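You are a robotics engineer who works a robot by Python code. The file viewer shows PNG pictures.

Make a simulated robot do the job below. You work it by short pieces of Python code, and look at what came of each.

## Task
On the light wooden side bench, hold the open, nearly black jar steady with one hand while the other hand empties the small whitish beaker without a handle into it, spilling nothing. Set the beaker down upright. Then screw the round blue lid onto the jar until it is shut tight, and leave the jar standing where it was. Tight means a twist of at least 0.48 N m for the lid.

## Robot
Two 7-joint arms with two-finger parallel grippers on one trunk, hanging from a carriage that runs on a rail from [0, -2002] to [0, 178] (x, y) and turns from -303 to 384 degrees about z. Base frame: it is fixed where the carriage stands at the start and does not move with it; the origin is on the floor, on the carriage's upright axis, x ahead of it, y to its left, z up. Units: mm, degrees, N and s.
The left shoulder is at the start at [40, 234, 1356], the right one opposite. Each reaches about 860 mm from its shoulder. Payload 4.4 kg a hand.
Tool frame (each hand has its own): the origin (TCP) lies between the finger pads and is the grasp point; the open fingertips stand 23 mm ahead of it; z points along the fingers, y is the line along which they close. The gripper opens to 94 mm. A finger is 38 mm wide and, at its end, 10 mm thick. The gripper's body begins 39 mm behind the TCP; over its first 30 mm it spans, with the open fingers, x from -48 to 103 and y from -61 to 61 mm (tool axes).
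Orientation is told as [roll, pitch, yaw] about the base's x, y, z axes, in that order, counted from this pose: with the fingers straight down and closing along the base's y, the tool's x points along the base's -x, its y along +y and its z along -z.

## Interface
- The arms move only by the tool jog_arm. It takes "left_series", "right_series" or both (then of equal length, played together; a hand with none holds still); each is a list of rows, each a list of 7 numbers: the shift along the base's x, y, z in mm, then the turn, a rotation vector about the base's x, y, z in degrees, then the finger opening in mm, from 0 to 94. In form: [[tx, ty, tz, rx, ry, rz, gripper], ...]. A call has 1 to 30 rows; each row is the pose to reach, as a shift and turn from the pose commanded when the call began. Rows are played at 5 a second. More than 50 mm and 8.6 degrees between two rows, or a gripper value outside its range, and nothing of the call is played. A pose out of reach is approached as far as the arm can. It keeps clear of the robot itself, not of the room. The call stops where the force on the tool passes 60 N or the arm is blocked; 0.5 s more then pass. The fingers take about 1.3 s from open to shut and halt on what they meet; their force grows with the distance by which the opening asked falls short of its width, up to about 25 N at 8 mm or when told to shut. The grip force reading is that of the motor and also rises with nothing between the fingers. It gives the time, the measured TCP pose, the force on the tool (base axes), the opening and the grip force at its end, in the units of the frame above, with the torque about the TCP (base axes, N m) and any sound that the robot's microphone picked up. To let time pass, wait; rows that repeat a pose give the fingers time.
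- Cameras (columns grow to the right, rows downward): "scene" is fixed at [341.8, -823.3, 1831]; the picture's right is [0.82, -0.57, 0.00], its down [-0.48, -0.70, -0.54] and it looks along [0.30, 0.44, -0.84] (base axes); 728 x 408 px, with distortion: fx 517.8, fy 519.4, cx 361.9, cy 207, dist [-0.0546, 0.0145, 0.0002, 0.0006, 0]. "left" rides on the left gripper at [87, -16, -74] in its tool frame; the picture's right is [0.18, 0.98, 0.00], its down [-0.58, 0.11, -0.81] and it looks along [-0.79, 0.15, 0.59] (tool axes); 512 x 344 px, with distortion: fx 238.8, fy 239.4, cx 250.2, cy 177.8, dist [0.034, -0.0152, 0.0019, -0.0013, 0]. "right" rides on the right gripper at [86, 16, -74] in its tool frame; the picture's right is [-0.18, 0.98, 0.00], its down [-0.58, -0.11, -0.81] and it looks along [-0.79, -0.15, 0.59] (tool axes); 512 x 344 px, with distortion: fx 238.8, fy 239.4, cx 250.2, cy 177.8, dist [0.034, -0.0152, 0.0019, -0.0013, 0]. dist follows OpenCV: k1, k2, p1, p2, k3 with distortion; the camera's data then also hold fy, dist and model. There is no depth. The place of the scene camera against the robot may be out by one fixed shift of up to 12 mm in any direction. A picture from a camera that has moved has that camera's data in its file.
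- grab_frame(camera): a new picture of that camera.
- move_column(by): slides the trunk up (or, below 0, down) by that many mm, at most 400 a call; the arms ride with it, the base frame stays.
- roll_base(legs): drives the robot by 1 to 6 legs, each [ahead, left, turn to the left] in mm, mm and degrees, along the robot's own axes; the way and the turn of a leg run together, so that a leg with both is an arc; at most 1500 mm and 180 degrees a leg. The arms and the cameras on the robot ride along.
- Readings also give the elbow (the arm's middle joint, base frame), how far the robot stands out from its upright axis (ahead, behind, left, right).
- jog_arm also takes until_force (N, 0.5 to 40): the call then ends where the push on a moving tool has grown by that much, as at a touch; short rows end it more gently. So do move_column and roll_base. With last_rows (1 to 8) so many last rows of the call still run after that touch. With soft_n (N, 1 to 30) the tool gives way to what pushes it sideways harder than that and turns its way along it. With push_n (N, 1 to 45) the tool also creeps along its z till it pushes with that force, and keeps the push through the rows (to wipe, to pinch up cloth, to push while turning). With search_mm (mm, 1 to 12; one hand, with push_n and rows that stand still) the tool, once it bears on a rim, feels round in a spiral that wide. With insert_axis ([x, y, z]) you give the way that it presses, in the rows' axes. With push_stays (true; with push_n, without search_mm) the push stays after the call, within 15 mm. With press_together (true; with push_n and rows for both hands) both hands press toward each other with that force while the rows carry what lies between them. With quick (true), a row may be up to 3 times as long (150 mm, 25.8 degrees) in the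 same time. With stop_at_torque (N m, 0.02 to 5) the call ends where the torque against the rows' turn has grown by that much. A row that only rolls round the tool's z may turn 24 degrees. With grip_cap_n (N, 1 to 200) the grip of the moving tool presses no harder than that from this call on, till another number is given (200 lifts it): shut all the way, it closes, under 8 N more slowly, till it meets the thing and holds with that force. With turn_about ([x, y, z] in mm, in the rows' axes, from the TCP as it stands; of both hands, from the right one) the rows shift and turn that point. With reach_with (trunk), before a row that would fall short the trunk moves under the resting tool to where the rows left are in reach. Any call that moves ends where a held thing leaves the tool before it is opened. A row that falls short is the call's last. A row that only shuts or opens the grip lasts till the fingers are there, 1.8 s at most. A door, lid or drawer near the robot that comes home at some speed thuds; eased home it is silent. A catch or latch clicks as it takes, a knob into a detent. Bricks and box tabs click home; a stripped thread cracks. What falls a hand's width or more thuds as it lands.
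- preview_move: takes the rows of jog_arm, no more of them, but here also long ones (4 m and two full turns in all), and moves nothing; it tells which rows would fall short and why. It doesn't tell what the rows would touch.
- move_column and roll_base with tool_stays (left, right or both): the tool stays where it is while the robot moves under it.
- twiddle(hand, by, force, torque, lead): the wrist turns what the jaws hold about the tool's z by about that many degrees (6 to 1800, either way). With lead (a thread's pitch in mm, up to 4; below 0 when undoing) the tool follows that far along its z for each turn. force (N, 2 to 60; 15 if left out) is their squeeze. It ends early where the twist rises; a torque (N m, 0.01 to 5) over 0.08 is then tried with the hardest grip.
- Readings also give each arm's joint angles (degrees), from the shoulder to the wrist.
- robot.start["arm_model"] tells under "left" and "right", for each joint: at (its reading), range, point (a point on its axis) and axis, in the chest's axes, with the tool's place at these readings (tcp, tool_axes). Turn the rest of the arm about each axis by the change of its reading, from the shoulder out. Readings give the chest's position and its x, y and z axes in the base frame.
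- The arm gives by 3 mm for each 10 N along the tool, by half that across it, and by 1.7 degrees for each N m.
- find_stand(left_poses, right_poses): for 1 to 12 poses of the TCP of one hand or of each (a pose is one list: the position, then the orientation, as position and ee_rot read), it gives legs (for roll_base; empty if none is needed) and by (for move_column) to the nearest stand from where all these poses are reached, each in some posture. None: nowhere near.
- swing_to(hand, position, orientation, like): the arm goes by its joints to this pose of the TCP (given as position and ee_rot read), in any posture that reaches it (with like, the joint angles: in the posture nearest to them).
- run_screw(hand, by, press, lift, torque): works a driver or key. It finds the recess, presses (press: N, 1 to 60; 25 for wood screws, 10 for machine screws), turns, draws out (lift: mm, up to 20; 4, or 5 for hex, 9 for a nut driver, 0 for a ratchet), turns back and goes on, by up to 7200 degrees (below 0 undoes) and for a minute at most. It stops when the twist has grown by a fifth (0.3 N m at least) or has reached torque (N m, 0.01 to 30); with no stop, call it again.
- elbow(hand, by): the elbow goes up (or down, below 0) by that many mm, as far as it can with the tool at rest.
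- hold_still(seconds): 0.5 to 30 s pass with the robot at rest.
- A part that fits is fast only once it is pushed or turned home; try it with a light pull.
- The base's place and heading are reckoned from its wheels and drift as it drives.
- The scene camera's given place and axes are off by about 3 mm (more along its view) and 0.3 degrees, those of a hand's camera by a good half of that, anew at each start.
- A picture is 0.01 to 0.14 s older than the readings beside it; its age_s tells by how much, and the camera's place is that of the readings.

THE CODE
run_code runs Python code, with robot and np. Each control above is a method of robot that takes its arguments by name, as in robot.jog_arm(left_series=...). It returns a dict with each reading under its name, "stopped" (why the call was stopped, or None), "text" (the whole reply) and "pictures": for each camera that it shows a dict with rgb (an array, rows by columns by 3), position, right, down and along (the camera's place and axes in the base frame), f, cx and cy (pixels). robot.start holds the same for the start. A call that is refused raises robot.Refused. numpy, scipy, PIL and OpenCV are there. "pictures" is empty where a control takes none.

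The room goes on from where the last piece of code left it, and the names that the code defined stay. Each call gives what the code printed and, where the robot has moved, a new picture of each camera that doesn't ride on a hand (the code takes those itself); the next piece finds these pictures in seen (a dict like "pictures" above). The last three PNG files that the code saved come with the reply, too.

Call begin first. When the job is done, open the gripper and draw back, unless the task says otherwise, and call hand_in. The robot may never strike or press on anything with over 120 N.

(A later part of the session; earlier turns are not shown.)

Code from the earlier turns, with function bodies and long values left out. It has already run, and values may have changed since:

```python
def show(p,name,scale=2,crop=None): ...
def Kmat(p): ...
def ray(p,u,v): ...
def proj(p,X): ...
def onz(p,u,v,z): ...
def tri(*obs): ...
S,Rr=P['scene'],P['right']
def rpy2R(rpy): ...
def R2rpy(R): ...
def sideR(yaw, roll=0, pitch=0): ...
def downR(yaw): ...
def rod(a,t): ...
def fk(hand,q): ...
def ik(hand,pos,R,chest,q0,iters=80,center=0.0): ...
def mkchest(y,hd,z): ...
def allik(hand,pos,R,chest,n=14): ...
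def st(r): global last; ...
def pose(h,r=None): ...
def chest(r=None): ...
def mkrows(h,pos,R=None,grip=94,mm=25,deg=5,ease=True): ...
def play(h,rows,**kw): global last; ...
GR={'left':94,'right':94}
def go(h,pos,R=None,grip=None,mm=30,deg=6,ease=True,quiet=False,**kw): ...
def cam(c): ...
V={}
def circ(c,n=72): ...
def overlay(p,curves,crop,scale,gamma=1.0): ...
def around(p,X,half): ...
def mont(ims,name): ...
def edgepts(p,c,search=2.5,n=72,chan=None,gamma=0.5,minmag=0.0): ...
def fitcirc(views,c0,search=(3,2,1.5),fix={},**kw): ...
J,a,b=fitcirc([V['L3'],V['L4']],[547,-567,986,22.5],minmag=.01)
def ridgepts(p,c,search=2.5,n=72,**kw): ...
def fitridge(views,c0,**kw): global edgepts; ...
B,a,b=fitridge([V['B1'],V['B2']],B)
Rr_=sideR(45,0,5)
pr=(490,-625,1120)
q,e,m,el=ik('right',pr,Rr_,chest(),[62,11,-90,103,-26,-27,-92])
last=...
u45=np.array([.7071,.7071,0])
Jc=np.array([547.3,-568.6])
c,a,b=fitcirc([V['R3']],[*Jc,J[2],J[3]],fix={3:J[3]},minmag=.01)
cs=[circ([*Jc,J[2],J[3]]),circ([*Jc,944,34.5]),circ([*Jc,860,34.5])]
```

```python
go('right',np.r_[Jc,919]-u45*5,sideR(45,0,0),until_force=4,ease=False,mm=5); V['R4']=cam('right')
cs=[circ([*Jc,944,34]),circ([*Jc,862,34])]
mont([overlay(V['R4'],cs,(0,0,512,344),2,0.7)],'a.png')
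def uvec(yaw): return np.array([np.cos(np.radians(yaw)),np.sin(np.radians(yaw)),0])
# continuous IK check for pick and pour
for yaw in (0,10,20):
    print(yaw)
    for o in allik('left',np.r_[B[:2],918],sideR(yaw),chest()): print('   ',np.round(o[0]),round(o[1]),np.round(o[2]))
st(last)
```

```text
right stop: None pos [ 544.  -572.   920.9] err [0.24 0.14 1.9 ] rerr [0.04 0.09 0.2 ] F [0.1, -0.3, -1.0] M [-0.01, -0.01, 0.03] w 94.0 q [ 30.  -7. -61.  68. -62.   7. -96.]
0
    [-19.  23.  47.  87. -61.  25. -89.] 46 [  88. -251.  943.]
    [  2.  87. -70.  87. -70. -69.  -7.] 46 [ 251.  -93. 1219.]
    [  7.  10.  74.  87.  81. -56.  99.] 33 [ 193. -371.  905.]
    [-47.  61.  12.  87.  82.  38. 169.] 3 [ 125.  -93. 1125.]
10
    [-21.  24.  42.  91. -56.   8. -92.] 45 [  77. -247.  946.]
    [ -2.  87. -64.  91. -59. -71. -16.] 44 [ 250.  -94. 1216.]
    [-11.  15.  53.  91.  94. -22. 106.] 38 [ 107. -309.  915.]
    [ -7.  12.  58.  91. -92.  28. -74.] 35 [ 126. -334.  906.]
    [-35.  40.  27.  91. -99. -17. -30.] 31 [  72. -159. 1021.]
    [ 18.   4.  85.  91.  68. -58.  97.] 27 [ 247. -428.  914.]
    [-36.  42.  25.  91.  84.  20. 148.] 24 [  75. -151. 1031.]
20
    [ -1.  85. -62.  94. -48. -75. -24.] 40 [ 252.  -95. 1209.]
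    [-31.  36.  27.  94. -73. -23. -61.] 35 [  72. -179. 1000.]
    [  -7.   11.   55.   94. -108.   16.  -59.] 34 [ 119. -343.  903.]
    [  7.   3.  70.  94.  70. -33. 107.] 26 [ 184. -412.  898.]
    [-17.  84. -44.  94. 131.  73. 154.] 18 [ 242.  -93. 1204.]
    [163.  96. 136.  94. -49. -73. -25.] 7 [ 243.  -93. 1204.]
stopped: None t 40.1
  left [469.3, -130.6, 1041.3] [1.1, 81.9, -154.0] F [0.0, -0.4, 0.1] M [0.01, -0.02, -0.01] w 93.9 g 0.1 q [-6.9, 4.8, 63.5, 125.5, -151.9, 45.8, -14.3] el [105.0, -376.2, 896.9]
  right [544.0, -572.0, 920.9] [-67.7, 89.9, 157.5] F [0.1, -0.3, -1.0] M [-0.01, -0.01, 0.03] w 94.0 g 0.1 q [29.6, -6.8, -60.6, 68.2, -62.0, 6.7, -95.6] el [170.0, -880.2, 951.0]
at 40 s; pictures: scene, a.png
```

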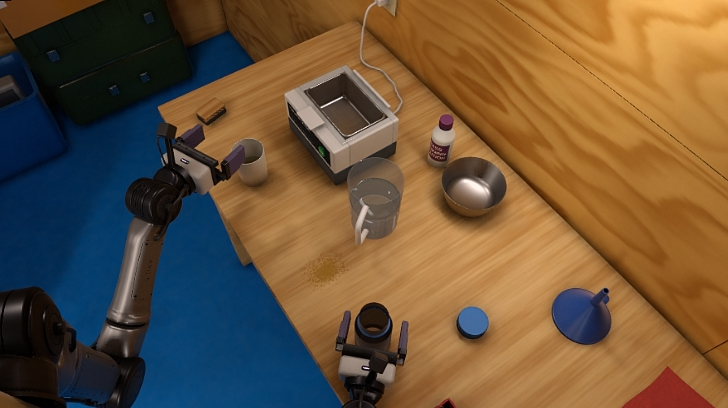

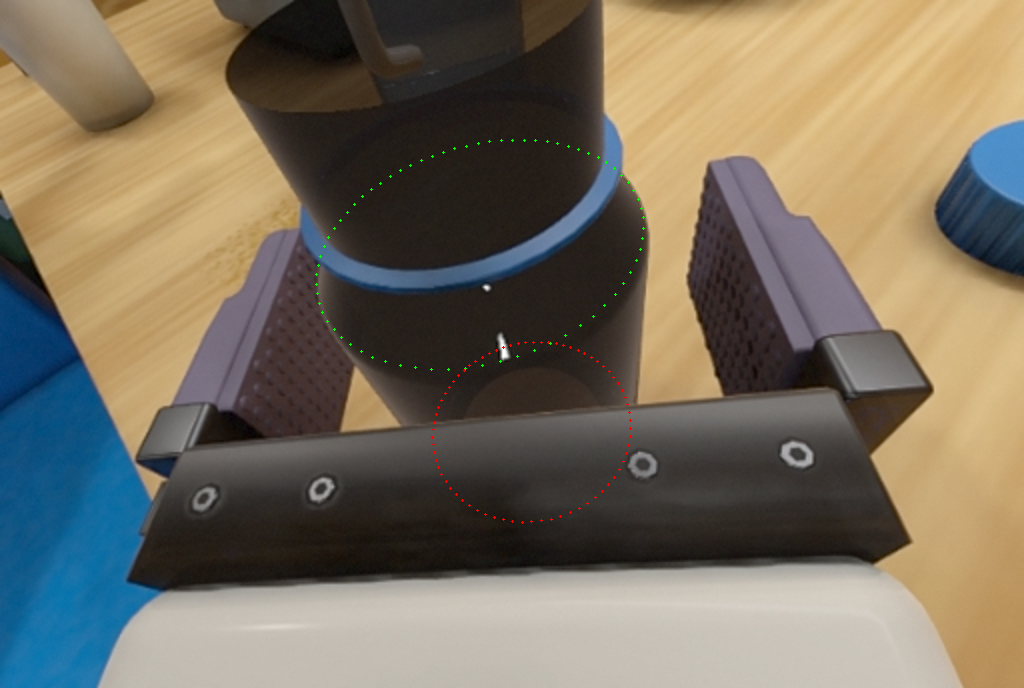

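```python
# volume held vs tilt
zz,xx,yy=np.meshgrid(np.arange(.5,92,1),np.arange(-35,35.1,.5),np.arange(-35,35.1,.5),indexing='ij')
ins=xx**2+yy**2<(28+6*zz/92)**2; zi,xi=zz[ins],xx[ins]
print('V0',(zi<34).sum()*.25/1000)
for th in range(50,90,4):
    t=np.radians(th); print(th,round(((zi-92)*np.cos(t)-(xi-34)*np.sin(t)<0).sum()*.25/1000,1),end='; ')
print()
def selfmotion(hand,pos,R,q0,n=30,step=6):
    out=[]
    for sg in(1,-1):
        q,e,m,el=ik(hand,pos,R,chest(),q0); prev=None; L=[]
        for i in range(n):
            T,RR,pts,axs=fk(hand,q); Jm=np.vstack([np.cross(axs,T-pts).T/300,axs.T]); nv=np.linalg.svd(Jm)[2][-1]
            if prev is None: nv*=sg*np.sign(nv[2])
            elif nv@prev<0: nv=-nv
            prev=nv; q,e,m,el=ik(hand,pos,R,chest(),q+nv*step)
            if e>1 or m<1: break
            L.append((q,el))
        out=L[::-1] if sg==1 else out+L
    return out
for yaw in(-50,-60,-70):
    print(yaw); pos=np.r_[Jc,1035]+50*uvec(yaw+90)
    for q,el in selfmotion('left',pos,sideR(yaw,60),[2,16,30,120,-89,78,-109],n=50)[::5]: print('  ',np.round(q),np.round(el))
go('left',np.r_[B[:2],950]-uvec(10)*85,sideR(10))
go('left',np.r_[B[:2],916]-uvec(10)*85,sideR(10),until_force=6,ease=False,mm=5); V['B3']=cam('left')
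cs=[circ(B),circ([B[0],B[1],860,29.5])]
mont([overlay(V['B3'],cs,(0,0,512,344),2.5,0.8)],'a.png')
print(fitridge([V['B3']],B,fix={3:B[3]}))
```

```text
V0 90.5445
50 147.1; 54 129.3; 58 108.7; 62 87.4; 66 67.2; 70 48.6; 74 32.1; 78 17.9; 82 6.7; 86 0.1; 
-50
   [  23.  -21.   50.  114. -123.   90. -129.] [ 228. -599.  944.]
   [  12.   -9.   35.  114. -115.   74. -120.] [ 198. -515.  907.]
   [   3.    9.   18.  114. -107.   52. -111.] [ 184. -392.  900.]
   [  -1.   26.    6.  114. -103.   33. -104.] [ 196. -292.  931.]
   [  -0.   43.   -8.  114. -102.   15.  -94.] [ 226. -214.  987.]
   [   2.   51.  -17.  114. -116.    5.  -75.] [ 248. -183. 1027.]
   [   4.   54.  -20.  114. -136.    3.  -53.] [ 255. -177. 1038.]
   [   4.   55.  -21.  114. -157.    2.  -32.] [ 258. -174. 1043.]
-60
   [  32.  -22.   59.  109. -126.  105. -134.] [ 270. -617.  972.]
   [  20.  -12.   42.  109. -115.   90. -126.] [ 237. -547.  927.]
   [  11.    1.   28.  109. -105.   73. -119.] [ 215. -456.  904.]
   [   4.   19.   12.  109.  -93.   51. -115.] [ 211. -337.  918.]
   [   3.   35.   -1.  109.  -82.   33. -117.] [ 229. -252.  962.]
   [   5.   48.  -13.  109.  -65.   19. -126.] [ 254. -201. 1012.]
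   [   8.   54.  -22.  109.  -44.   13. -143.] [ 271. -180. 1045.]
   [  11.   58.  -28.  109.  -22.   10. -162.] [ 282. -171. 1065.]
-70
   [  36.  -19.   60.  103. -125.  113. -135.] [ 294. -609.  981.]
   [  24.  -11.   44.  103. -112.   99. -127.] [ 263. -544.  936.]
   [  15.    2.   29.  103. -100.   83. -122.] [ 241. -458.  913.]
   [   9.   19.   12.  103.  -86.   61. -121.] [ 236. -346.  923.]
   [   7.   34.   -1.  103.  -72.   45. -125.] [ 250. -265.  962.]
   [   9.   47.  -14.  103.  -55.   32. -135.] [ 271. -213. 1011.]
   [  14.   55.  -26.  103.  -35.   25. -150.] [ 291. -186. 1053.]
   [  20.   60.  -37.  103.  -15.   22. -167.] [ 308. -173. 1085.]
left stop: None pos [ 456.9 -118.1  949.3] err [ 0.35 -1.56 -0.7 ] rerr [ 0.01 -0.2  -0.  ] F [-0.4, 0.2, 0.2] M [-0.01, -0.01, 0.02] w 93.9 q [ -44.   27.   39.  106. -104.  -10.  -32.]
left stop: None pos [ 456.8 -115.1  916.6] err [0.25 1.44 0.6 ] rerr [ 0.1  -0.17  0.  ] F [-0.4, 0.3, -0.2] M [0.03, 0.01, -0.01] w 93.9 q [ -46.   31.   32.  101. -108.  -19.  -25.]
(array([ 538.94, -101.35,  955.12,   35.04]), 0.1, 33)
at 44 s; pictures: scene, a.png
```

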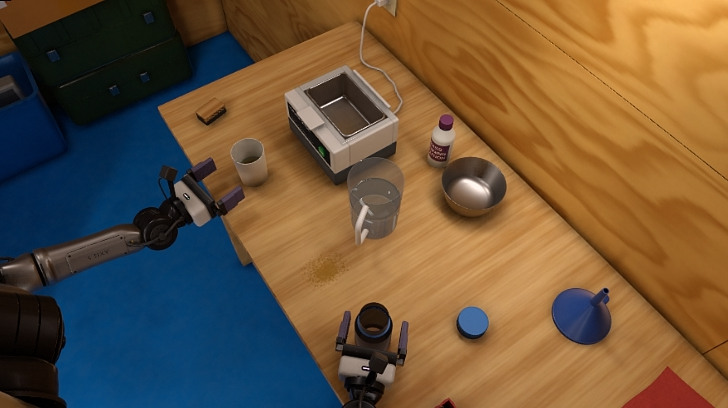

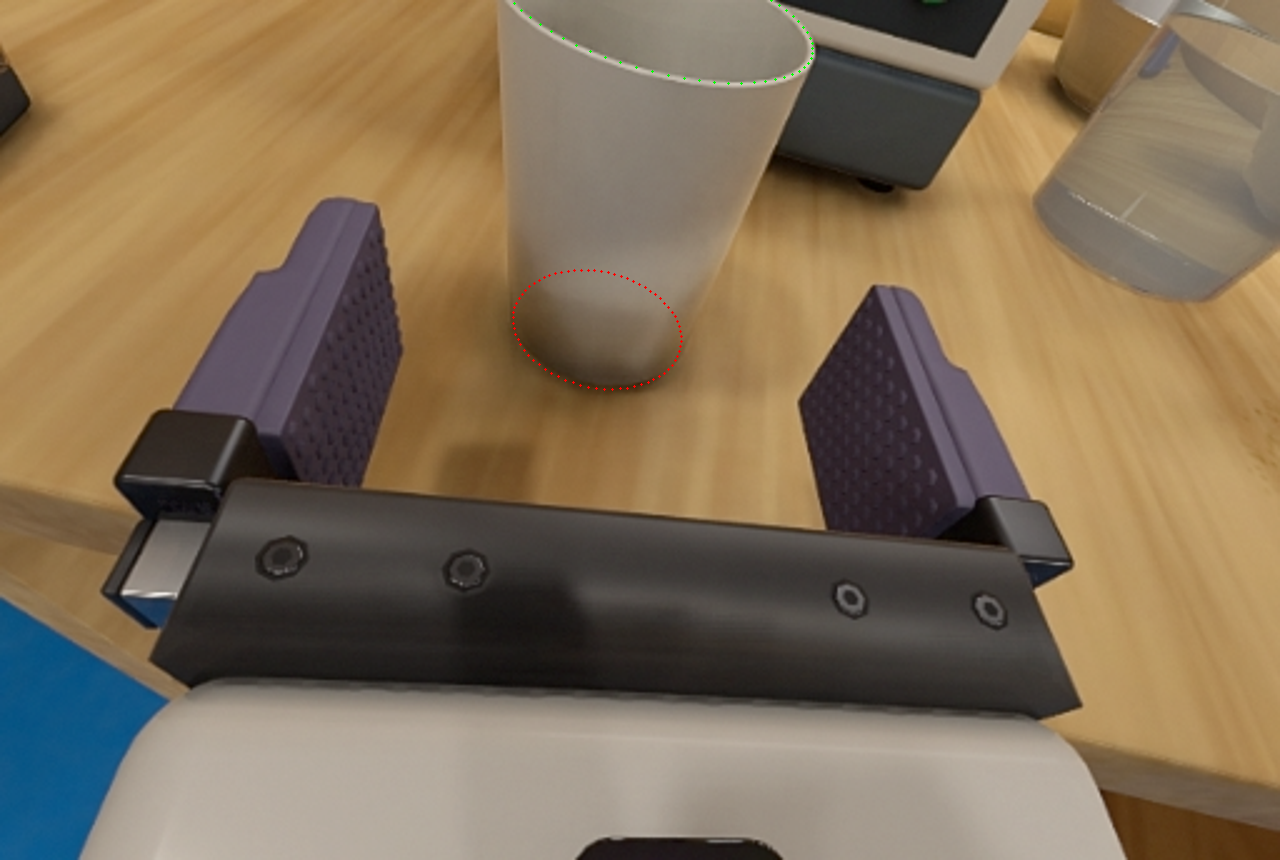

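```python
go('left',(445,-130,1130),sideR(10),mm=40)
p,Rm=pose('left')
q,e,m,el=ik('left',p,sideR(10),chest(),[-11,15,53,110,60,-40,130]); print(q,e,m,el)
for o in allik('left',p,sideR(10),chest()): print('   ',np.round(o[0]),round(o[1]),np.round(o[2]))
for z in (916,1000,1060):
  for yaw,xy in((10,B[:2]),(-10,(520,-250)),(-35,(540,-400)),(-60,(590,-540))):
    q_,e,m,el=ik('left',np.r_[xy,z],sideR(yaw),chest(),[0,15,45,100,80,-45,115],center=.3); print(z,yaw,np.round(q_),round(e),round(m),np.round(el))
```

```text
left stop: None pos [ 444.4 -130.7 1129.5] err [-0.6 -0.7 -0.5] rerr [ 0.21  0.45 -0.1 ] F [-0.3, -0.1, 0.3] M [0.0, -0.01, -0.01] w 93.9 q [ -23.   17.   68.  130. -127.   42.  -13.]
[-11.77  13.07  72.03 129.92  56.14 -51.71 157.52] 0.008755746598659893 14.079231300720807 [  93.1  -312.01  913.33]
    [ 20.   7.  87. 130.  53. -82. 135.] 14 [ 264. -411.  922.]
    [ 30. 123. -92. 130. -56. -70. -22.] 14 [ 142.  -97. 1417.]
    [ -56.   32.   60.  130.    4.  -20. -124.] 10 [ -39. -150. 1083.]
916 10 [ -2.   9.  64.  91.  84. -35. 104.] 0 32 [ 148. -359.  900.]
916 -10 [-16.   6.  46. 104.  94. -34. 104.] 0 29 [  62. -356.  904.]
916 -35 [-14.  10.  29. 106.  97. -40. 101.] 0 33 [  82. -343.  904.]
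916 -60 [  1.  14.  12.  93.  98. -52.  99.] 0 37 [ 185. -360.  905.]
1000 10 [ 14.   6.  77. 103.  61. -56. 116.] 0 29 [ 230. -406.  910.]
1000 -10 [ -7.   3.  55. 117.  74. -48. 124.] 0 26 [ 101. -390.  894.]
1000 -35 [-12.  10.  33. 118.  82. -45. 123.] 0 26 [  97. -345.  903.]
1000 -60 [  2.  19.  11. 105.  91. -49. 117.] 0 39 [ 200. -333.  916.]
1060 10 [ 25.   7.  82. 109.  51. -68. 120.] 0 30 [ 291. -418.  934.]
1060 -10 [  4.   1.  63. 124.  64. -63. 131.] 0 20 [ 164. -424.  894.]
1060 -35 [ -4.   6.  39. 125.  73. -58. 133.] 0 19 [ 135. -383.  895.]
1060 -60 [  6.  18.  14. 112.  83. -55. 129.] 0 32 [ 220. -346.  917.]
at 46 s; pictures: scene
```

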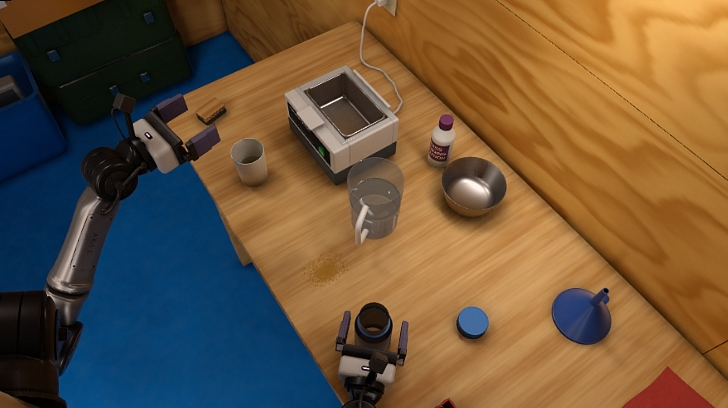

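```python
q,e,m,el=ik('left',(450,-128,1125),sideR(10),chest(),[0,10,78,130,55,-62,146]); print(q,e,m,el)
last=robot.swing_to(hand='left',position=[450,-128,1125],orientation=[float(x) for x in R2rpy(sideR(10))],like=[float(x) for x in q]); st(last)
if not last['stopped']:
    Bc=np.array([539.7,-101.6])
    go('left',np.r_[Bc,960]-uvec(10)*85,sideR(10)); V['B4']=cam('left')
    print(fitridge([V['B4']],B,fix={3:B[3]}))
    mont([overlay(V['B4'],cs,(0,0,512,344),2,0.8)],'a.png')
```

```text
[  0.84   9.84  76.97 128.67  56.47 -62.68 147.36] 0.0011753881873035111 15.334823120581035 [ 158.3  -355.77  902.2 ]
stopped: None t 50.4
  left [450.7, -128.7, 1124.4] [139.2, 89.9, -30.9] F [0.1, -0.2, 0.1] M [-0.01, 0.0, -0.01] w 93.9 g 0.1 q [1.7, 9.7, 77.4, 128.4, 56.7, -63.3, 146.6] el [162.0, -359.4, 903.2]
  right [544.2, -573.2, 920.4] [-59.3, 89.8, 165.9] F [-1.0, 0.8, -0.1] M [0.03, -0.01, 0.0] w 94.0 g 0.2 q [29.8, -6.6, -61.0, 68.4, -62.0, 6.4, -95.2] el [169.5, -881.1, 953.7]
left stop: None pos [ 455.4 -117.4  960.7] err [-0.59 -1.04  0.7 ] rerr [ 0.  -0.2  0. ] F [0.4, 0.8, 0.0] M [-0.03, 0.01, 0.02] w 93.9 q [ -2.  -0.  77. 108.  76. -49. 113.]
(array([ 540.06, -101.65,  954.71,   35.04]), 0.15, 72)
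at 53 s; pictures: scene, a.png
```

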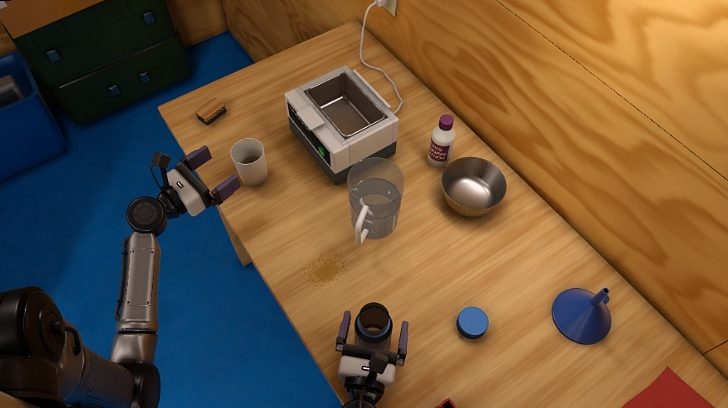

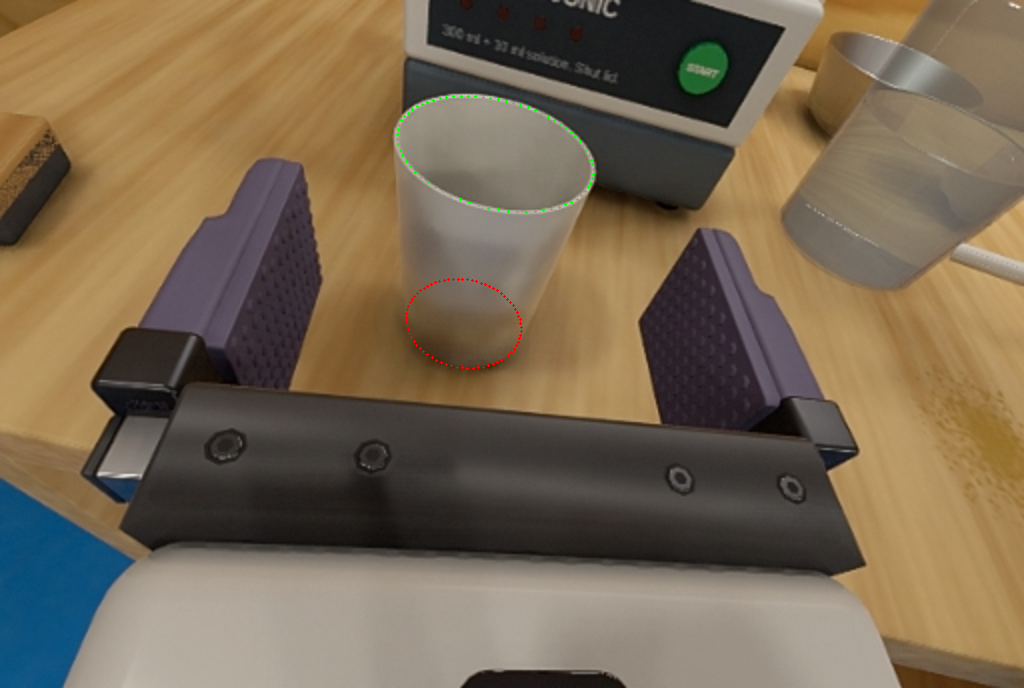

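```python
Bc=np.array([539.9,-101.6])
go('left',np.r_[Bc,915]-uvec(10)*85,sideR(10),until_force=6,ease=False,mm=5)
go('left',np.r_[Bc,915]-uvec(10)*3,sideR(10),until_force=4,ease=False,mm=5); V['B5']=cam('left')
print(fitridge([V['B5']],B,fix={3:B[3]}))
mont([overlay(V['B5'],cs,(0,0,512,344),2,0.8)],'a.png')
last=robot.hold_still(seconds=1.5); st(last); F0L=np.array(last['left_mean force'])
```

```text
left stop: None pos [ 456.6 -114.   915. ] err [0.41 2.36 0.  ] rerr [ 0.25  0.17 -0.  ] F [0.0, -0.1, 0.8] M [0.01, 0.01, -0.03] w 93.9 q [ -1.  -1.  77. 101.  82. -48. 103.]
left stop: None pos [ 536.4 -103.5  914.6] err [-0.55 -1.38 -0.4 ] rerr [-0.07  0.07 -0.1 ] F [0.4, -0.5, 0.6] M [0.0, 0.03, 0.03] w 93.9 q [  6.   6.  72.  91.  78. -44. 102.]
(array([ 541.1 , -102.16,  954.03,   35.04]), 0.19, 72)
stopped: None t 60.3
  left [536.3, -103.2, 914.2] [33.2, 89.9, -136.9] F [-0.02, 0.15, 0.02] M [-0.01, -0.01, 0.04] w 93.9 g 0.1 q [5.5, 5.9, 72.1, 91.2, 77.5, -44.1, 102.4] el [178.7, -393.1, 897.8]
  right [544.3, -573.2, 920.4] [-59.1, 90.0, 166.2] F [0.12, -0.11, 0.02] M [-0.06, -0.02, 0.01] w 94.0 g 0.2 q [29.8, -6.6, -61.0, 68.4, -62.0, 6.4, -95.2] el [169.5, -881.1, 953.7]
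at 60 s; pictures: scene, a.png
```

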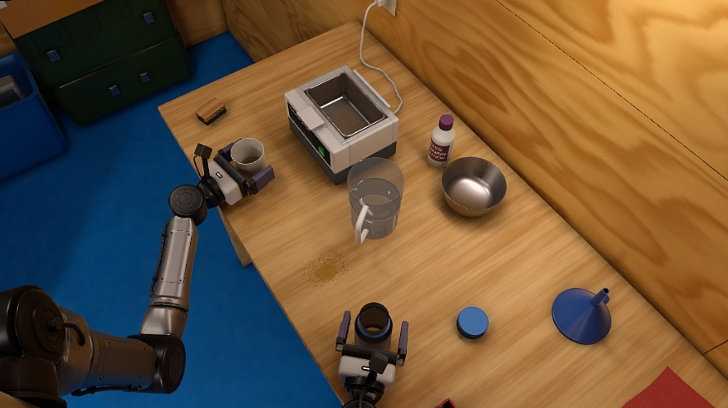

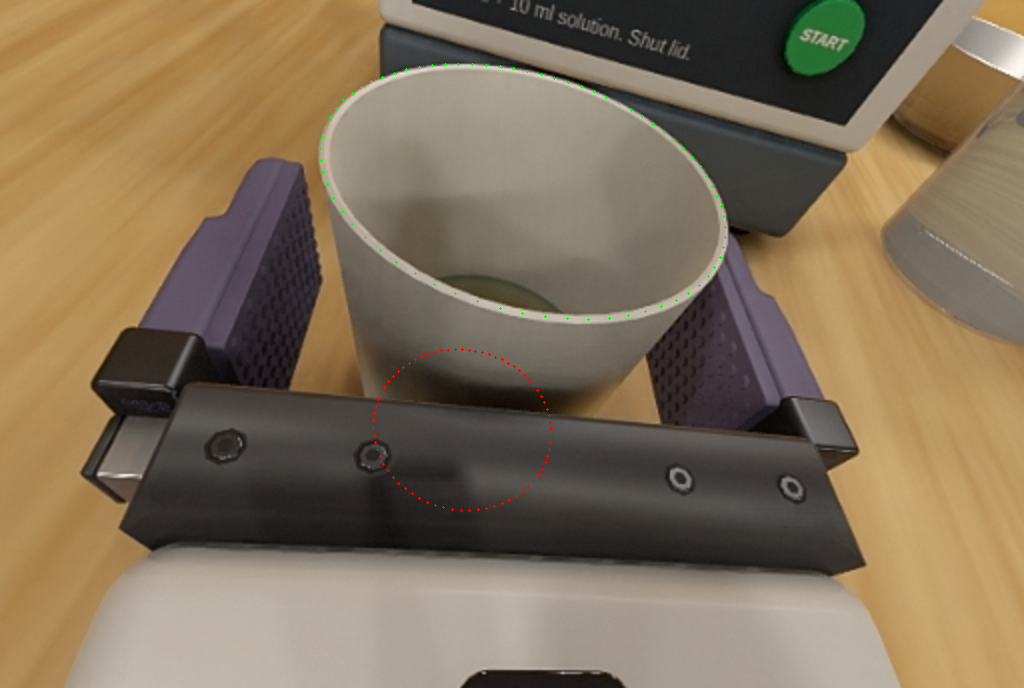

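```python
def grip(h,w,n=3,**kw):
    global last
    GR[h]=w; last=robot.jog_arm(**{h+'_series':[[0,0,0,0,0,0,float(x)] for x in (w if False else [w]*n)]},**kw)
    print(h,'grip',last['stopped'],'w',last[h+'_width'],'g',last[h+'_gripper_force'],'F',last.get(h+'_mean force',last[h+'_ft_force']),'M',last[h+'_moment'],[l for l in last['text'].split('\n') if 'sound' in l.lower() or 'hear' in l.lower()])
    return last
grip('left',76,2)
grip('left',0,5,grip_cap_n=18)
PICK=pose('left'); V['B6']=cam('left')
print(fitridge([V['B6']],[541.1,-102.2,954,35.04],fix={3:B[3]}))
go('left',PICK[0]+[0,0,25],None,mm=5)
last=robot.hold_still(seconds=4); st(last); Wfull=last['left_mean force']
V['B7']=cam('left'); show(V['B7'],'a.png')
def rim_in_tool(p,h='left',c0=None):
    P_,R_=pose(h)
    # camera expressed in a frame whose z is tool x
    M=R_[:,[1,2,0]]
    q=dict(p); q['position']=M.T@(p['position']-P_)
    for k in('right','down','along'): q[k]=M.T@p[k]
    return fitridge([q],c0 or [0,4,40,35.04],fix={3:35.04})
print('rim (y,z,x) in tool',rim_in_tool(V['B7']))
```

```text
left grip None w 75.9 g 0.1 F [0.24, -0.14, 0.39] M [-0.02, 0.01, 0.02] []
left grip None w 67.1 g 15.4 F [0.03, 0.05, 0.27] M [-0.02, 0.01, 0.01] []
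(array([ 541.3 , -102.61,  953.98,   35.04]), 0.1, 72)
left stop: None pos [ 536.7 -103.7  940.2] err [ 0.5 -0.5  1. ] rerr None F [0.4, -0.7, -0.4] M [0.02, -0.03, 0.02] w 69.2 q [  5.   6.  72.  95.  73. -45. 109.]
stopped: None t 69.4
  left [536.7, -103.7, 940.3] [49.5, 89.7, -120.5] F [0.07, -0.05, -0.05] M [0.04, 0.0, 0.02] w 69.5 g 15.3 q [5.3, 6.3, 71.5, 95.1, 73.2, -44.6, 108.8] el [178.1, -390.0, 897.7]
  right [544.2, -573.3, 920.4] [-57.2, 89.9, 167.9] F [-0.05, 0.14, -0.08] M [-0.04, -0.01, -0.01] w 94.0 g 0.1 q [29.8, -6.6, -61.0, 68.4, -62.0, 6.4, -95.2] el [169.5, -881.1, 953.7]
rim (y,z,x) in tool (array([ 0.01,  2.78, 40.89, 35.04]), 0.15, 11)
at 69 s; pictures: scene, a.png
```

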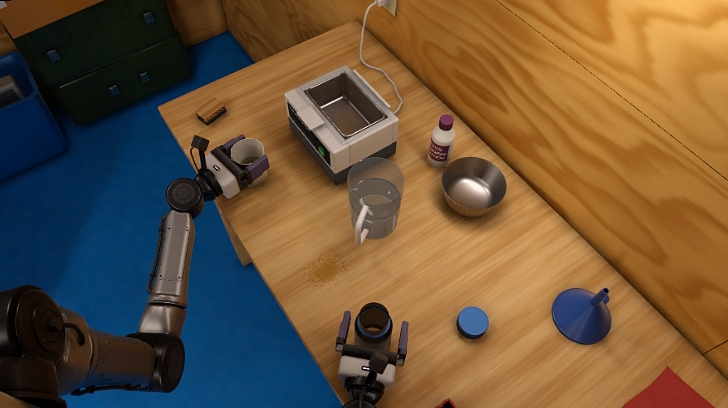

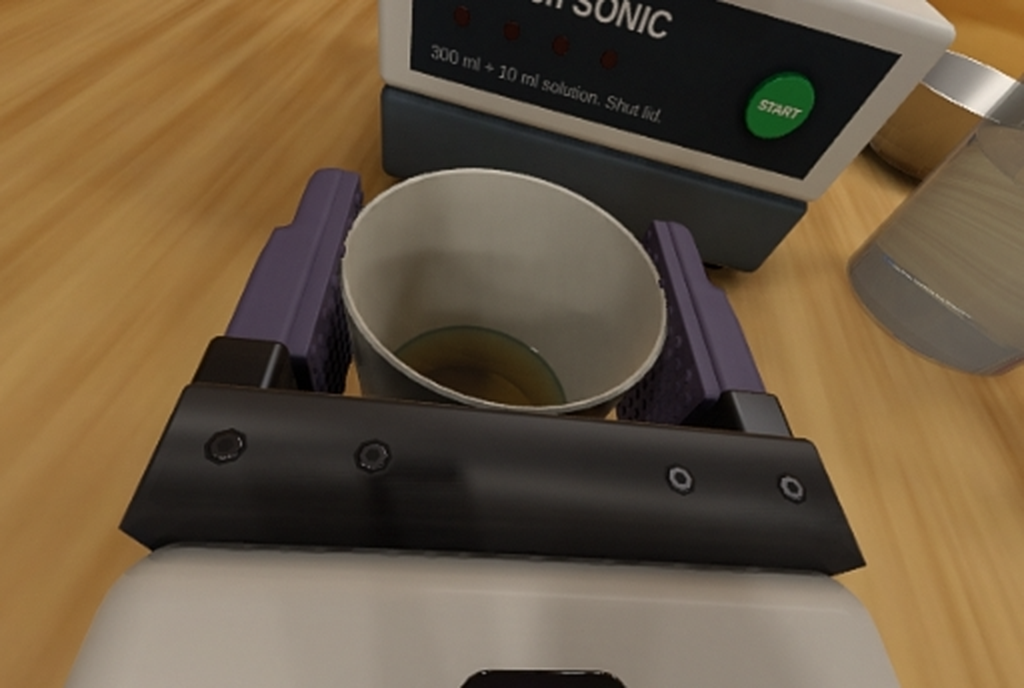

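```python
print(fitridge([V['B7']],[541.3,-102.6,957,35.04],fix={3:B[3]},search=(6,4,2,1.5)))
print('rim (y,z,x) in tool',rim_in_tool(V['B7'],c0=[0,4,17,35.04]))
print(last['text'])
mont([overlay(V['B6'],[],(100,0,400,230),2.6,0.8),overlay(V['B7'],[circ([541.3,-102.6,954,35.04])],(100,0,400,230),2.6,0.8)],'a.png')
mont([overlay(S,[],(190,110,290,210),7,0.8),overlay(seen['scene'],[],(190,110,290,210),7,0.8)],'b.png')
```

```text
(array([ 540.15, -102.63,  956.13,   35.04]), 0.1, 72)
rim (y,z,x) in tool (array([-0.49,  3.43, 15.97, 35.04]), 0.2, 71)
clock: 69.4
left_position: [536.7, -103.7, 940.3]
left_ee_rot: [49.5, 89.7, -120.5]
left_ft_force: [-0.3, -0.5, 0.6]
left_mean force: [0.07, -0.05, -0.05]
left_moment: [0.04, 0.0, 0.02]
left_width: 69.5
left_gripper_force: 15.3
left_joint angles: [5.3, 6.3, 71.5, 95.1, 73.2, -44.6, 108.8]
left_elbow: [178.1, -390.0, 897.7]
right_position: [544.2, -573.3, 920.4]
right_ee_rot: [-57.2, 89.9, 167.9]
right_ft_force: [0.4, 0.3, -0.1]
right_mean force: [-0.05, 0.14, -0.08]
right_moment: [-0.04, -0.01, -0.01]
right_width: 94.0
right_gripper_force: 0.1
right_joint angles: [29.8, -6.6, -61.0, 68.4, -62.0, 6.4, -95.2]
right_elbow: [169.5, -881.1, 953.7]
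trunk travel left (down, up): [-483.0, 287.0]
robot x, y, heading: [-4.7, -648.7, -19.3]
stands out: [549.0, 94.0, 743.0, 298.0]
chest position: [0.0, -648.2, 1265.6]
chest axes: [[0.9434, -0.3316, 0.0], [0.3316, 0.9434, -0.0001], [0.0001, 0.0001, 1.0]]
at 69 s; pictures: a.png, b.png
```

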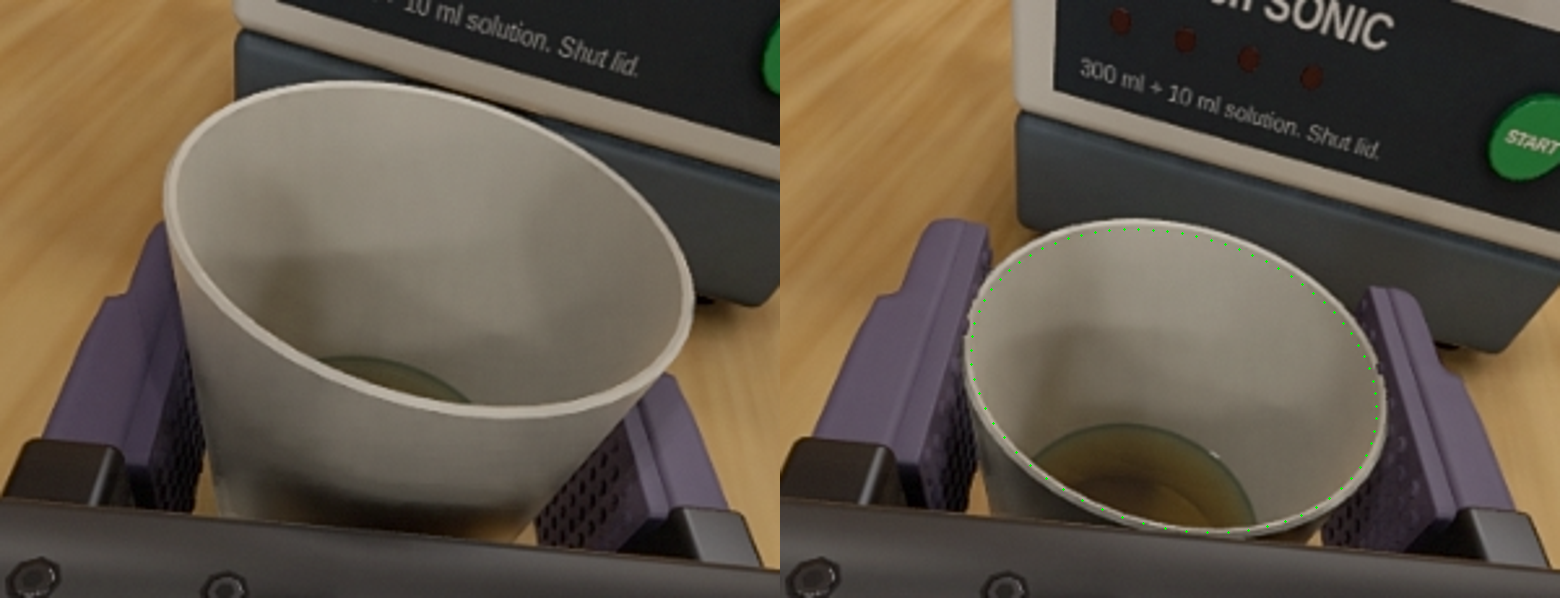

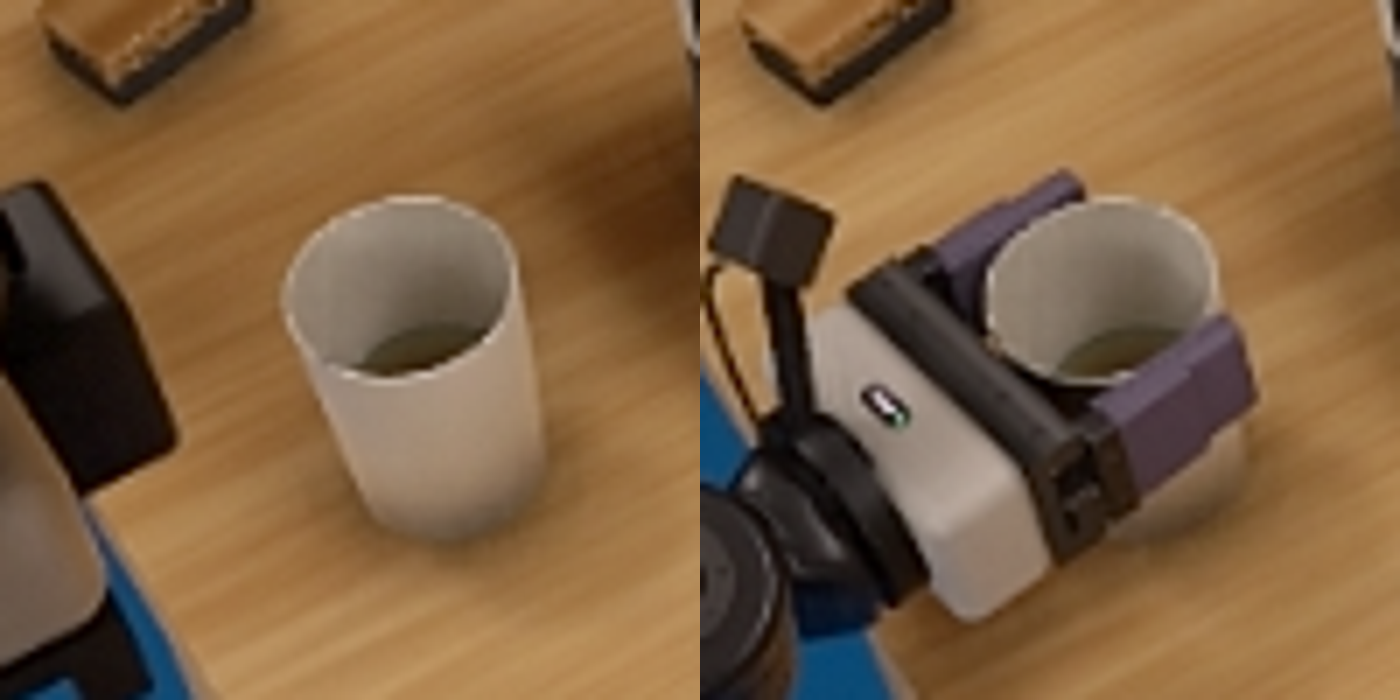

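```python
grip('left',82,3,grip_cap_n=200)
go('left',[537,-103,914],sideR(10),mm=5,until_force=4,ease=False)
for w in (72,66,63,60):
    grip('left',w,5); print(rim_in_tool(cam('left')))
```

```text
left grip None w 82.2 g 0.0 F [-0.07, -0.18, -0.32] M [0.03, -0.04, -0.03] []
left stop: None pos [ 537.2 -103.5  914.6] err [ 0.2 -0.5  0.6] rerr [ 0.11 -0.17 -0.  ] F [0.4, -0.2, 0.6] M [0.03, 0.0, 0.01] w 82.2 q [  6.   6.  72.  91.  78. -44. 102.]
left grip None w 72.5 g 0.1 F [-0.01, 0.11, -0.24] M [0.01, 0.0, -0.02] []
(array([-0.72,  1.79, 40.78, 35.04]), 0.1, 72)
left grip None w 67.1 g 2.3 F [0.08, -0.17, 0.13] M [0.03, 0.01, 0.01] []
(array([-1.46,  1.86, 40.85, 35.04]), 0.1, 72)
left grip None w 67.0 g 12.6 F [-0.05, -0.39, 0.1] M [0.04, 0.04, -0.05] []
(array([-1.49,  1.78, 40.87, 35.04]), 0.09, 72)
left grip None w 66.9 g 19.9 F [-0.12, 0.31, 0.26] M [-0.04, 0.01, -0.02] []
(array([-1.41,  1.74, 40.85, 35.04]), 0.1, 72)
at 79 s; pictures: scene
```

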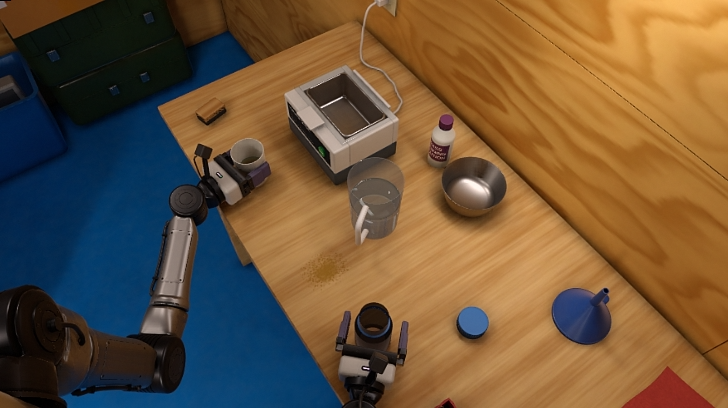

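```python
grip('left',0,4); PICK=pose('left'); print(PICK[0],rim_in_tool(cam('left')))
for i in range(3):
    last=robot.jog_arm(left_series=[[0,0,1.5,0,0,0,0],[0,0,3,0,0,0,0],[0,0,3,0,0,0,0],[0,0,3,0,0,0,0],[0,0,3,0,0,0,0]])
    print(last['left_position'],last.get('left_mean force'),last['left_width'],last['left_gripper_force'],rim_in_tool(cam('left'),c0=[-1.4,1.8,39-2*i,35.04]))
show(cam('left'),'a.png')
```

```text
left grip None w 66.9 g 24.8 F [-0.1, -0.06, 0.03] M [0.04, -0.01, 0.0] []
[ 537.2 -103.5  914.6] (array([-1.46,  1.85, 40.83, 35.04]), 0.1, 72)
[537.4, -102.3, 917.2] [-0.03, 0.02, -1.29] 66.9 24.5 (array([ 0.19,  1.86, 40.21, 35.04]), 0.1, 72)
[536.8, -102.9, 919.6] [0.14, 0.07, -0.85] 66.9 24.8 (array([ 0.18,  1.8 , 40.01, 35.04]), 0.15, 72)
[537.0, -103.6, 923.2] [-0.07, -0.03, -1.29] 66.9 25.0 (array([-1.24,  1.56, 40.18, 35.04]), 0.17, 72)
at 83 s; pictures: scene, a.png
```

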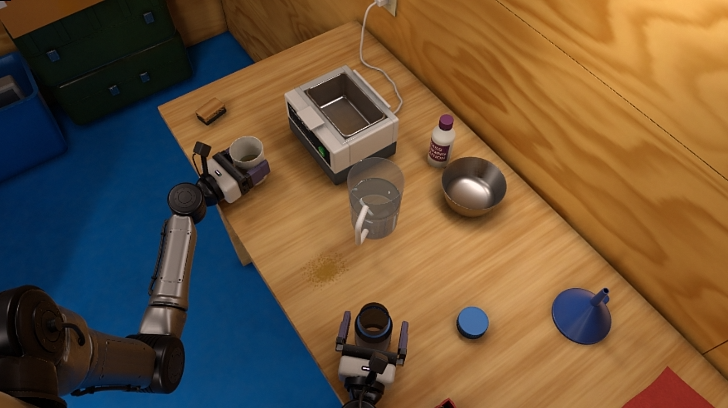

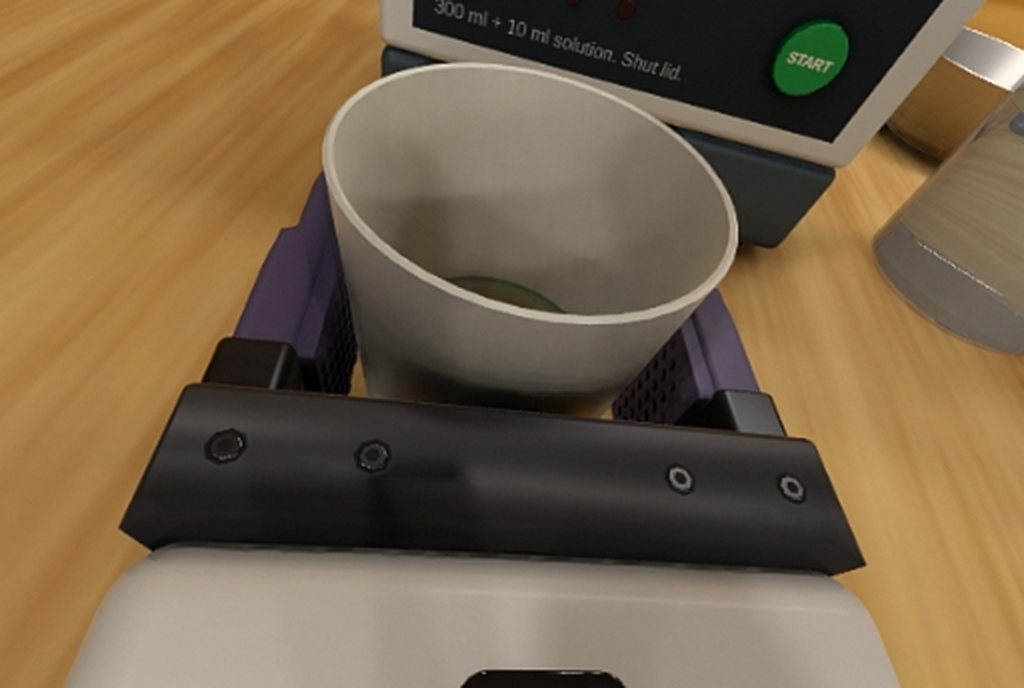

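```python
def mount(h):
    r=robot.grab_frame(camera=h); p=r['pictures'][h]; P_,R_=pose(h,r)
    return {'position':R_.T@(p['position']-P_),**{k:R_.T@p[k] for k in('right','down','along')}}
MT={h:mount(h) for h in('left','right')}; print(MT)
def toolcam(p,h,order=(1,2,0)):
    q=dict(p)
    for k in MT[h]: q[k]=MT[h][k][list(order)]
    return q
def rim(p=None,c0=(-1,2,40,35.04)):
    return fitridge([toolcam(p or cam('left'),'left')],c0,fix={3:35.04})
print('B6',rim(V['B6']),'now',rim())
last=robot.hold_still(seconds=6); print(last['left_mean force'],last['left_width'],rim())
go('left',pose('left')[0]+[0,0,15],None,mm=5); print(rim())
last=robot.hold_still(seconds=6); print(last['left_mean force'],last['left_width'],rim())
```

```text
Traceback (most recent call last):
  File "code26", line 5, in <module>
    MT={h:mount(h) for h in('left','right')}; print(MT)
          ~~~~~^^^
  File "code26", line 3, in mount
    r=robot.grab_frame(camera=h); p=r['pictures'][h]; P_,R_=pose(h,r)
                                                            ~~~~^^^^^
  File "code6", line 3, in pose
    r=r or last; return np.array(r[h+'_position'],float),rpy2R(r[h+'_ee_rot'])
                                 ~^^^^^^^^^^^^^^^
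KeyError: 'left_position'
at 83 s; pictures: none, as the robot has not moved
```

```python
def nrm(v): v=np.array(v,float); return v/np.linalg.norm(v)
MT={'left':dict(position=np.array([87,-16,-74.]),right=nrm([.1839,.9829,0]),down=nrm([-.5815,.1088,-.8062]),along=nrm([-.7924,.1483,.5917])),
    'right':dict(position=np.array([86.5,16,-74.]),right=nrm([-.1842,.9829,0]),down=nrm([-.5817,-.109,-.8061]),along=nrm([-.7922,-.1485,.5919]))}
def toolcam(p,h,order=(1,2,0)):
    q=dict(p)
    for k in MT[h]: q[k]=MT[h][k][list(order)]
    return q
def rim(p=None,c0=(-1,2,40,35.04)):
    return fitridge([toolcam(p or cam('left'),'left')],c0,fix={3:35.04})
print('B6',rim(V['B6']),'now',rim())
last=robot.hold_still(seconds=6); print(last['left_mean force'],last['left_width'],rim())
go('left',pose('left')[0]+[0,0,15],None,mm=5); print(rim())
last=robot.hold_still(seconds=6); print(last['left_mean force'],last['left_width'],rim())
```

```text
B6 (array([-0.22,  3.51, 40.69, 35.04]), 0.29, 72) now (array([-0.17,  2.45, 41.26, 35.04]), 0.18, 72)
[0.01, -0.03, -1.18] 66.9 (array([-0.17,  2.46, 41.25, 35.04]), 0.18, 72)
left stop: None pos [ 536.7 -102.9  937.2] err [-0.3  0.7 -1. ] rerr None F [-0.2, 0.1, -1.3] M [0.0, 0.0, 0.01] w 66.9 q [  5.   6.  71.  94.  74. -44. 107.]
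(array([-0.17,  2.44, 41.25, 35.04]), 0.1, 72)
[-0.01, 0.0, -1.24] 66.9 (array([-0.17,  2.45, 41.25, 35.04]), 0.1, 71)
at 96 s; pictures: scene
```

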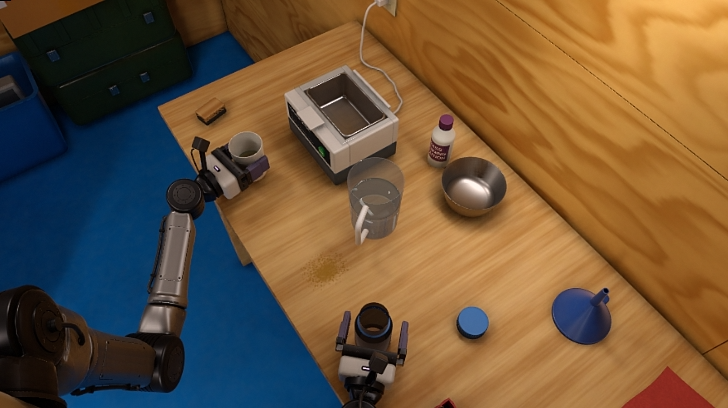

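```python
p=pose('left')[0]
go('left',[537,-103,918],None,mm=5)
last=robot.jog_arm(left_series=[[0,0,-.5*i,0,0,0,0] for i in range(1,15)],until_force=4); print(last['stopped'],last['left_position'],last['left_ft_force'])
last=robot.hold_still(seconds=2); print(last['left_position'],last['left_mean force'],last['left_width'],rim())
```

```text
left stop: None pos [ 537.5 -102.4  919.1] err [0.5 0.6 1.1] rerr None F [0.0, 0.7, -1.2] M [-0.01, -0.02, 0.0] w 66.9 q [  5.   6.  72.  91.  78. -44. 103.]
stopped in row 14 (left hand): the force on the tool changed by as much as was asked; the commanded pose now lies on the row's line, as far along as the tool got [537.0, -103.0, 914.5] [0.3, 0.1, -0.2]
[537.0, -103.0, 914.5] [-0.02, -0.05, 0.35] 66.9 (array([-0.17,  2.49, 41.22, 35.04]), 0.09, 72)
at 103 s; pictures: scene
```

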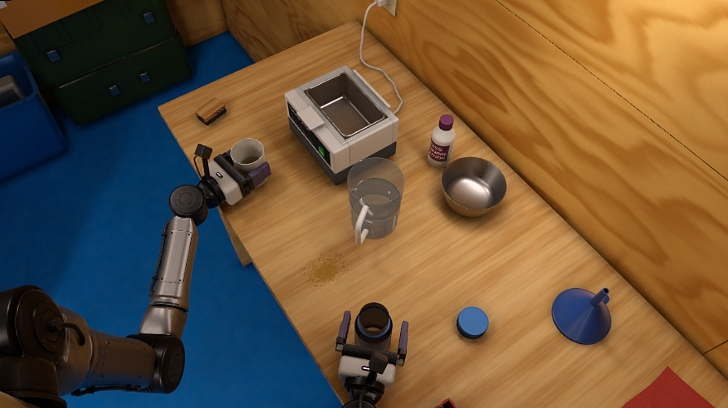

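```python
last=robot.jog_arm(left_series=[[0,0,-.5,0,0,0,0],[0,0,-1.1,0,0,0,0]])
last=robot.hold_still(seconds=2); print(last['left_position'],last['left_mean force'],last['left_width'],rim())
last=robot.hold_still(seconds=2); print(last['left_position'],last['left_mean force'],last['left_width'],rim())
go('left',pose('left')[0]+[0,0,20],None,mm=5); print(rim())
```

```text
[537.1, -102.9, 914.5] [-0.75, -0.9, 2.91] 66.9 (array([-0.17,  2.5 , 41.21, 35.04]), 0.1, 72)
[537.1, -102.9, 914.5] [-0.52, -0.46, 3.24] 66.9 (array([-0.18,  2.49, 41.21, 35.04]), 0.1, 72)
left stop: None pos [ 537.  -102.1  932.8] err [-0.1  0.8 -1.7] rerr None F [-0.3, 0.6, -1.2] M [0.01, 0.05, 0.0] w 66.9 q [  5.   6.  71.  94.  75. -44. 106.]
(array([-0.16,  2.44, 41.26, 35.04]), 0.11, 72)
at 109 s; pictures: scene
```

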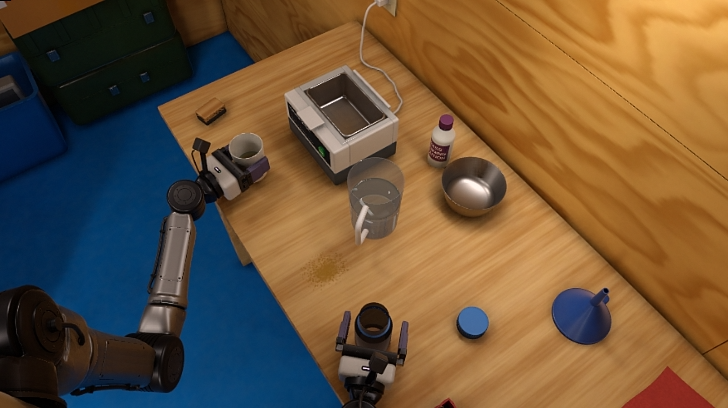

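```python
go('left',[530,-115,1070],sideR(5),mm=20)
grip('right',76,2); grip('right',66,4); grip('right',0,4); V['R5']=cam('right')
print(rim())
go('left',[530,-330,1075],sideR(-30),mm=22,deg=4)
YAW=-55; fdir=uvec(YAW-90); zdir=uvec(YAW)
go('left',np.r_[Jc,1075]-fdir*60-zdir*75,sideR(YAW),mm=22,deg=4)
V['L5']=cam('left'); print(rim(V['L5'])); show(V['L5'],'a.png'); show(V['R5'],'b.png'); st(last)
```

```text
left stop: None pos [ 530.1 -114.2 1069.9] err [ 0.1  0.8 -0.1] rerr [-0.   0.3  0.4] F [0.0, 0.1, -1.0] M [0.0, -0.02, -0.02] w 66.9 q [  5.  12.  70. 112.  60. -56. 135.]
right grip None w 75.9 g 0.0 F [0.12, 0.03, -0.16] M [0.01, -0.02, 0.0] []
right grip None w 67.1 g 3.1 F [-0.13, -0.03, -0.1] M [-0.02, 0.01, 0.02] []
right grip None w 66.9 g 23.5 F [0.28, 0.22, 0.25] M [-0.02, -0.01, 0.03] []
(array([-0.21,  2.42, 41.29, 35.04]), 0.2, 69)
left stop: None pos [ 528.9 -331.7 1074.4] err [-1.1 -1.7 -0.6] rerr [-0.1  -0.03 -0.5 ] F [1.3, 0.1, -1.6] M [0.0, 0.01, 0.01] w 66.9 q [  1.   5.  53. 124.  75. -69. 132.]
left stop: None pos [ 553.8 -472.  1076.3] err [0.37 0.75 1.3 ] rerr [-0.1 -0.   0.1] F [0.4, 0.7, -1.0] M [-0.06, 0.01, -0.02] w 66.9 q [  7.   4.  36. 120.  78. -76. 130.]
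(array([-0.59,  2.48, 41.37, 35.04]), 0.21, 72)
stopped: None t 120.9
  left [553.8, -472.0, 1076.3] [146.5, 89.9, -88.4] F [0.4, 0.7, -1.0] M [-0.06, 0.01, -0.02] w 66.9 g 25.0 q [6.8, 4.5, 35.7, 120.0, 78.0, -75.6, 129.6] el [196.6, -417.6, 899.0]
  right [544.1, -573.6, 920.3] [-58.6, 89.9, 166.6] F [0.9, -0.9, 0.9] M [0.0, -0.02, 0.01] w 66.9 g 23.2 q [29.7, -6.5, -60.9, 68.5, -62.0, 6.4, -95.3] el [166.7, -880.9, 955.0]
at 121 s; pictures: scene, a.png, b.png
```

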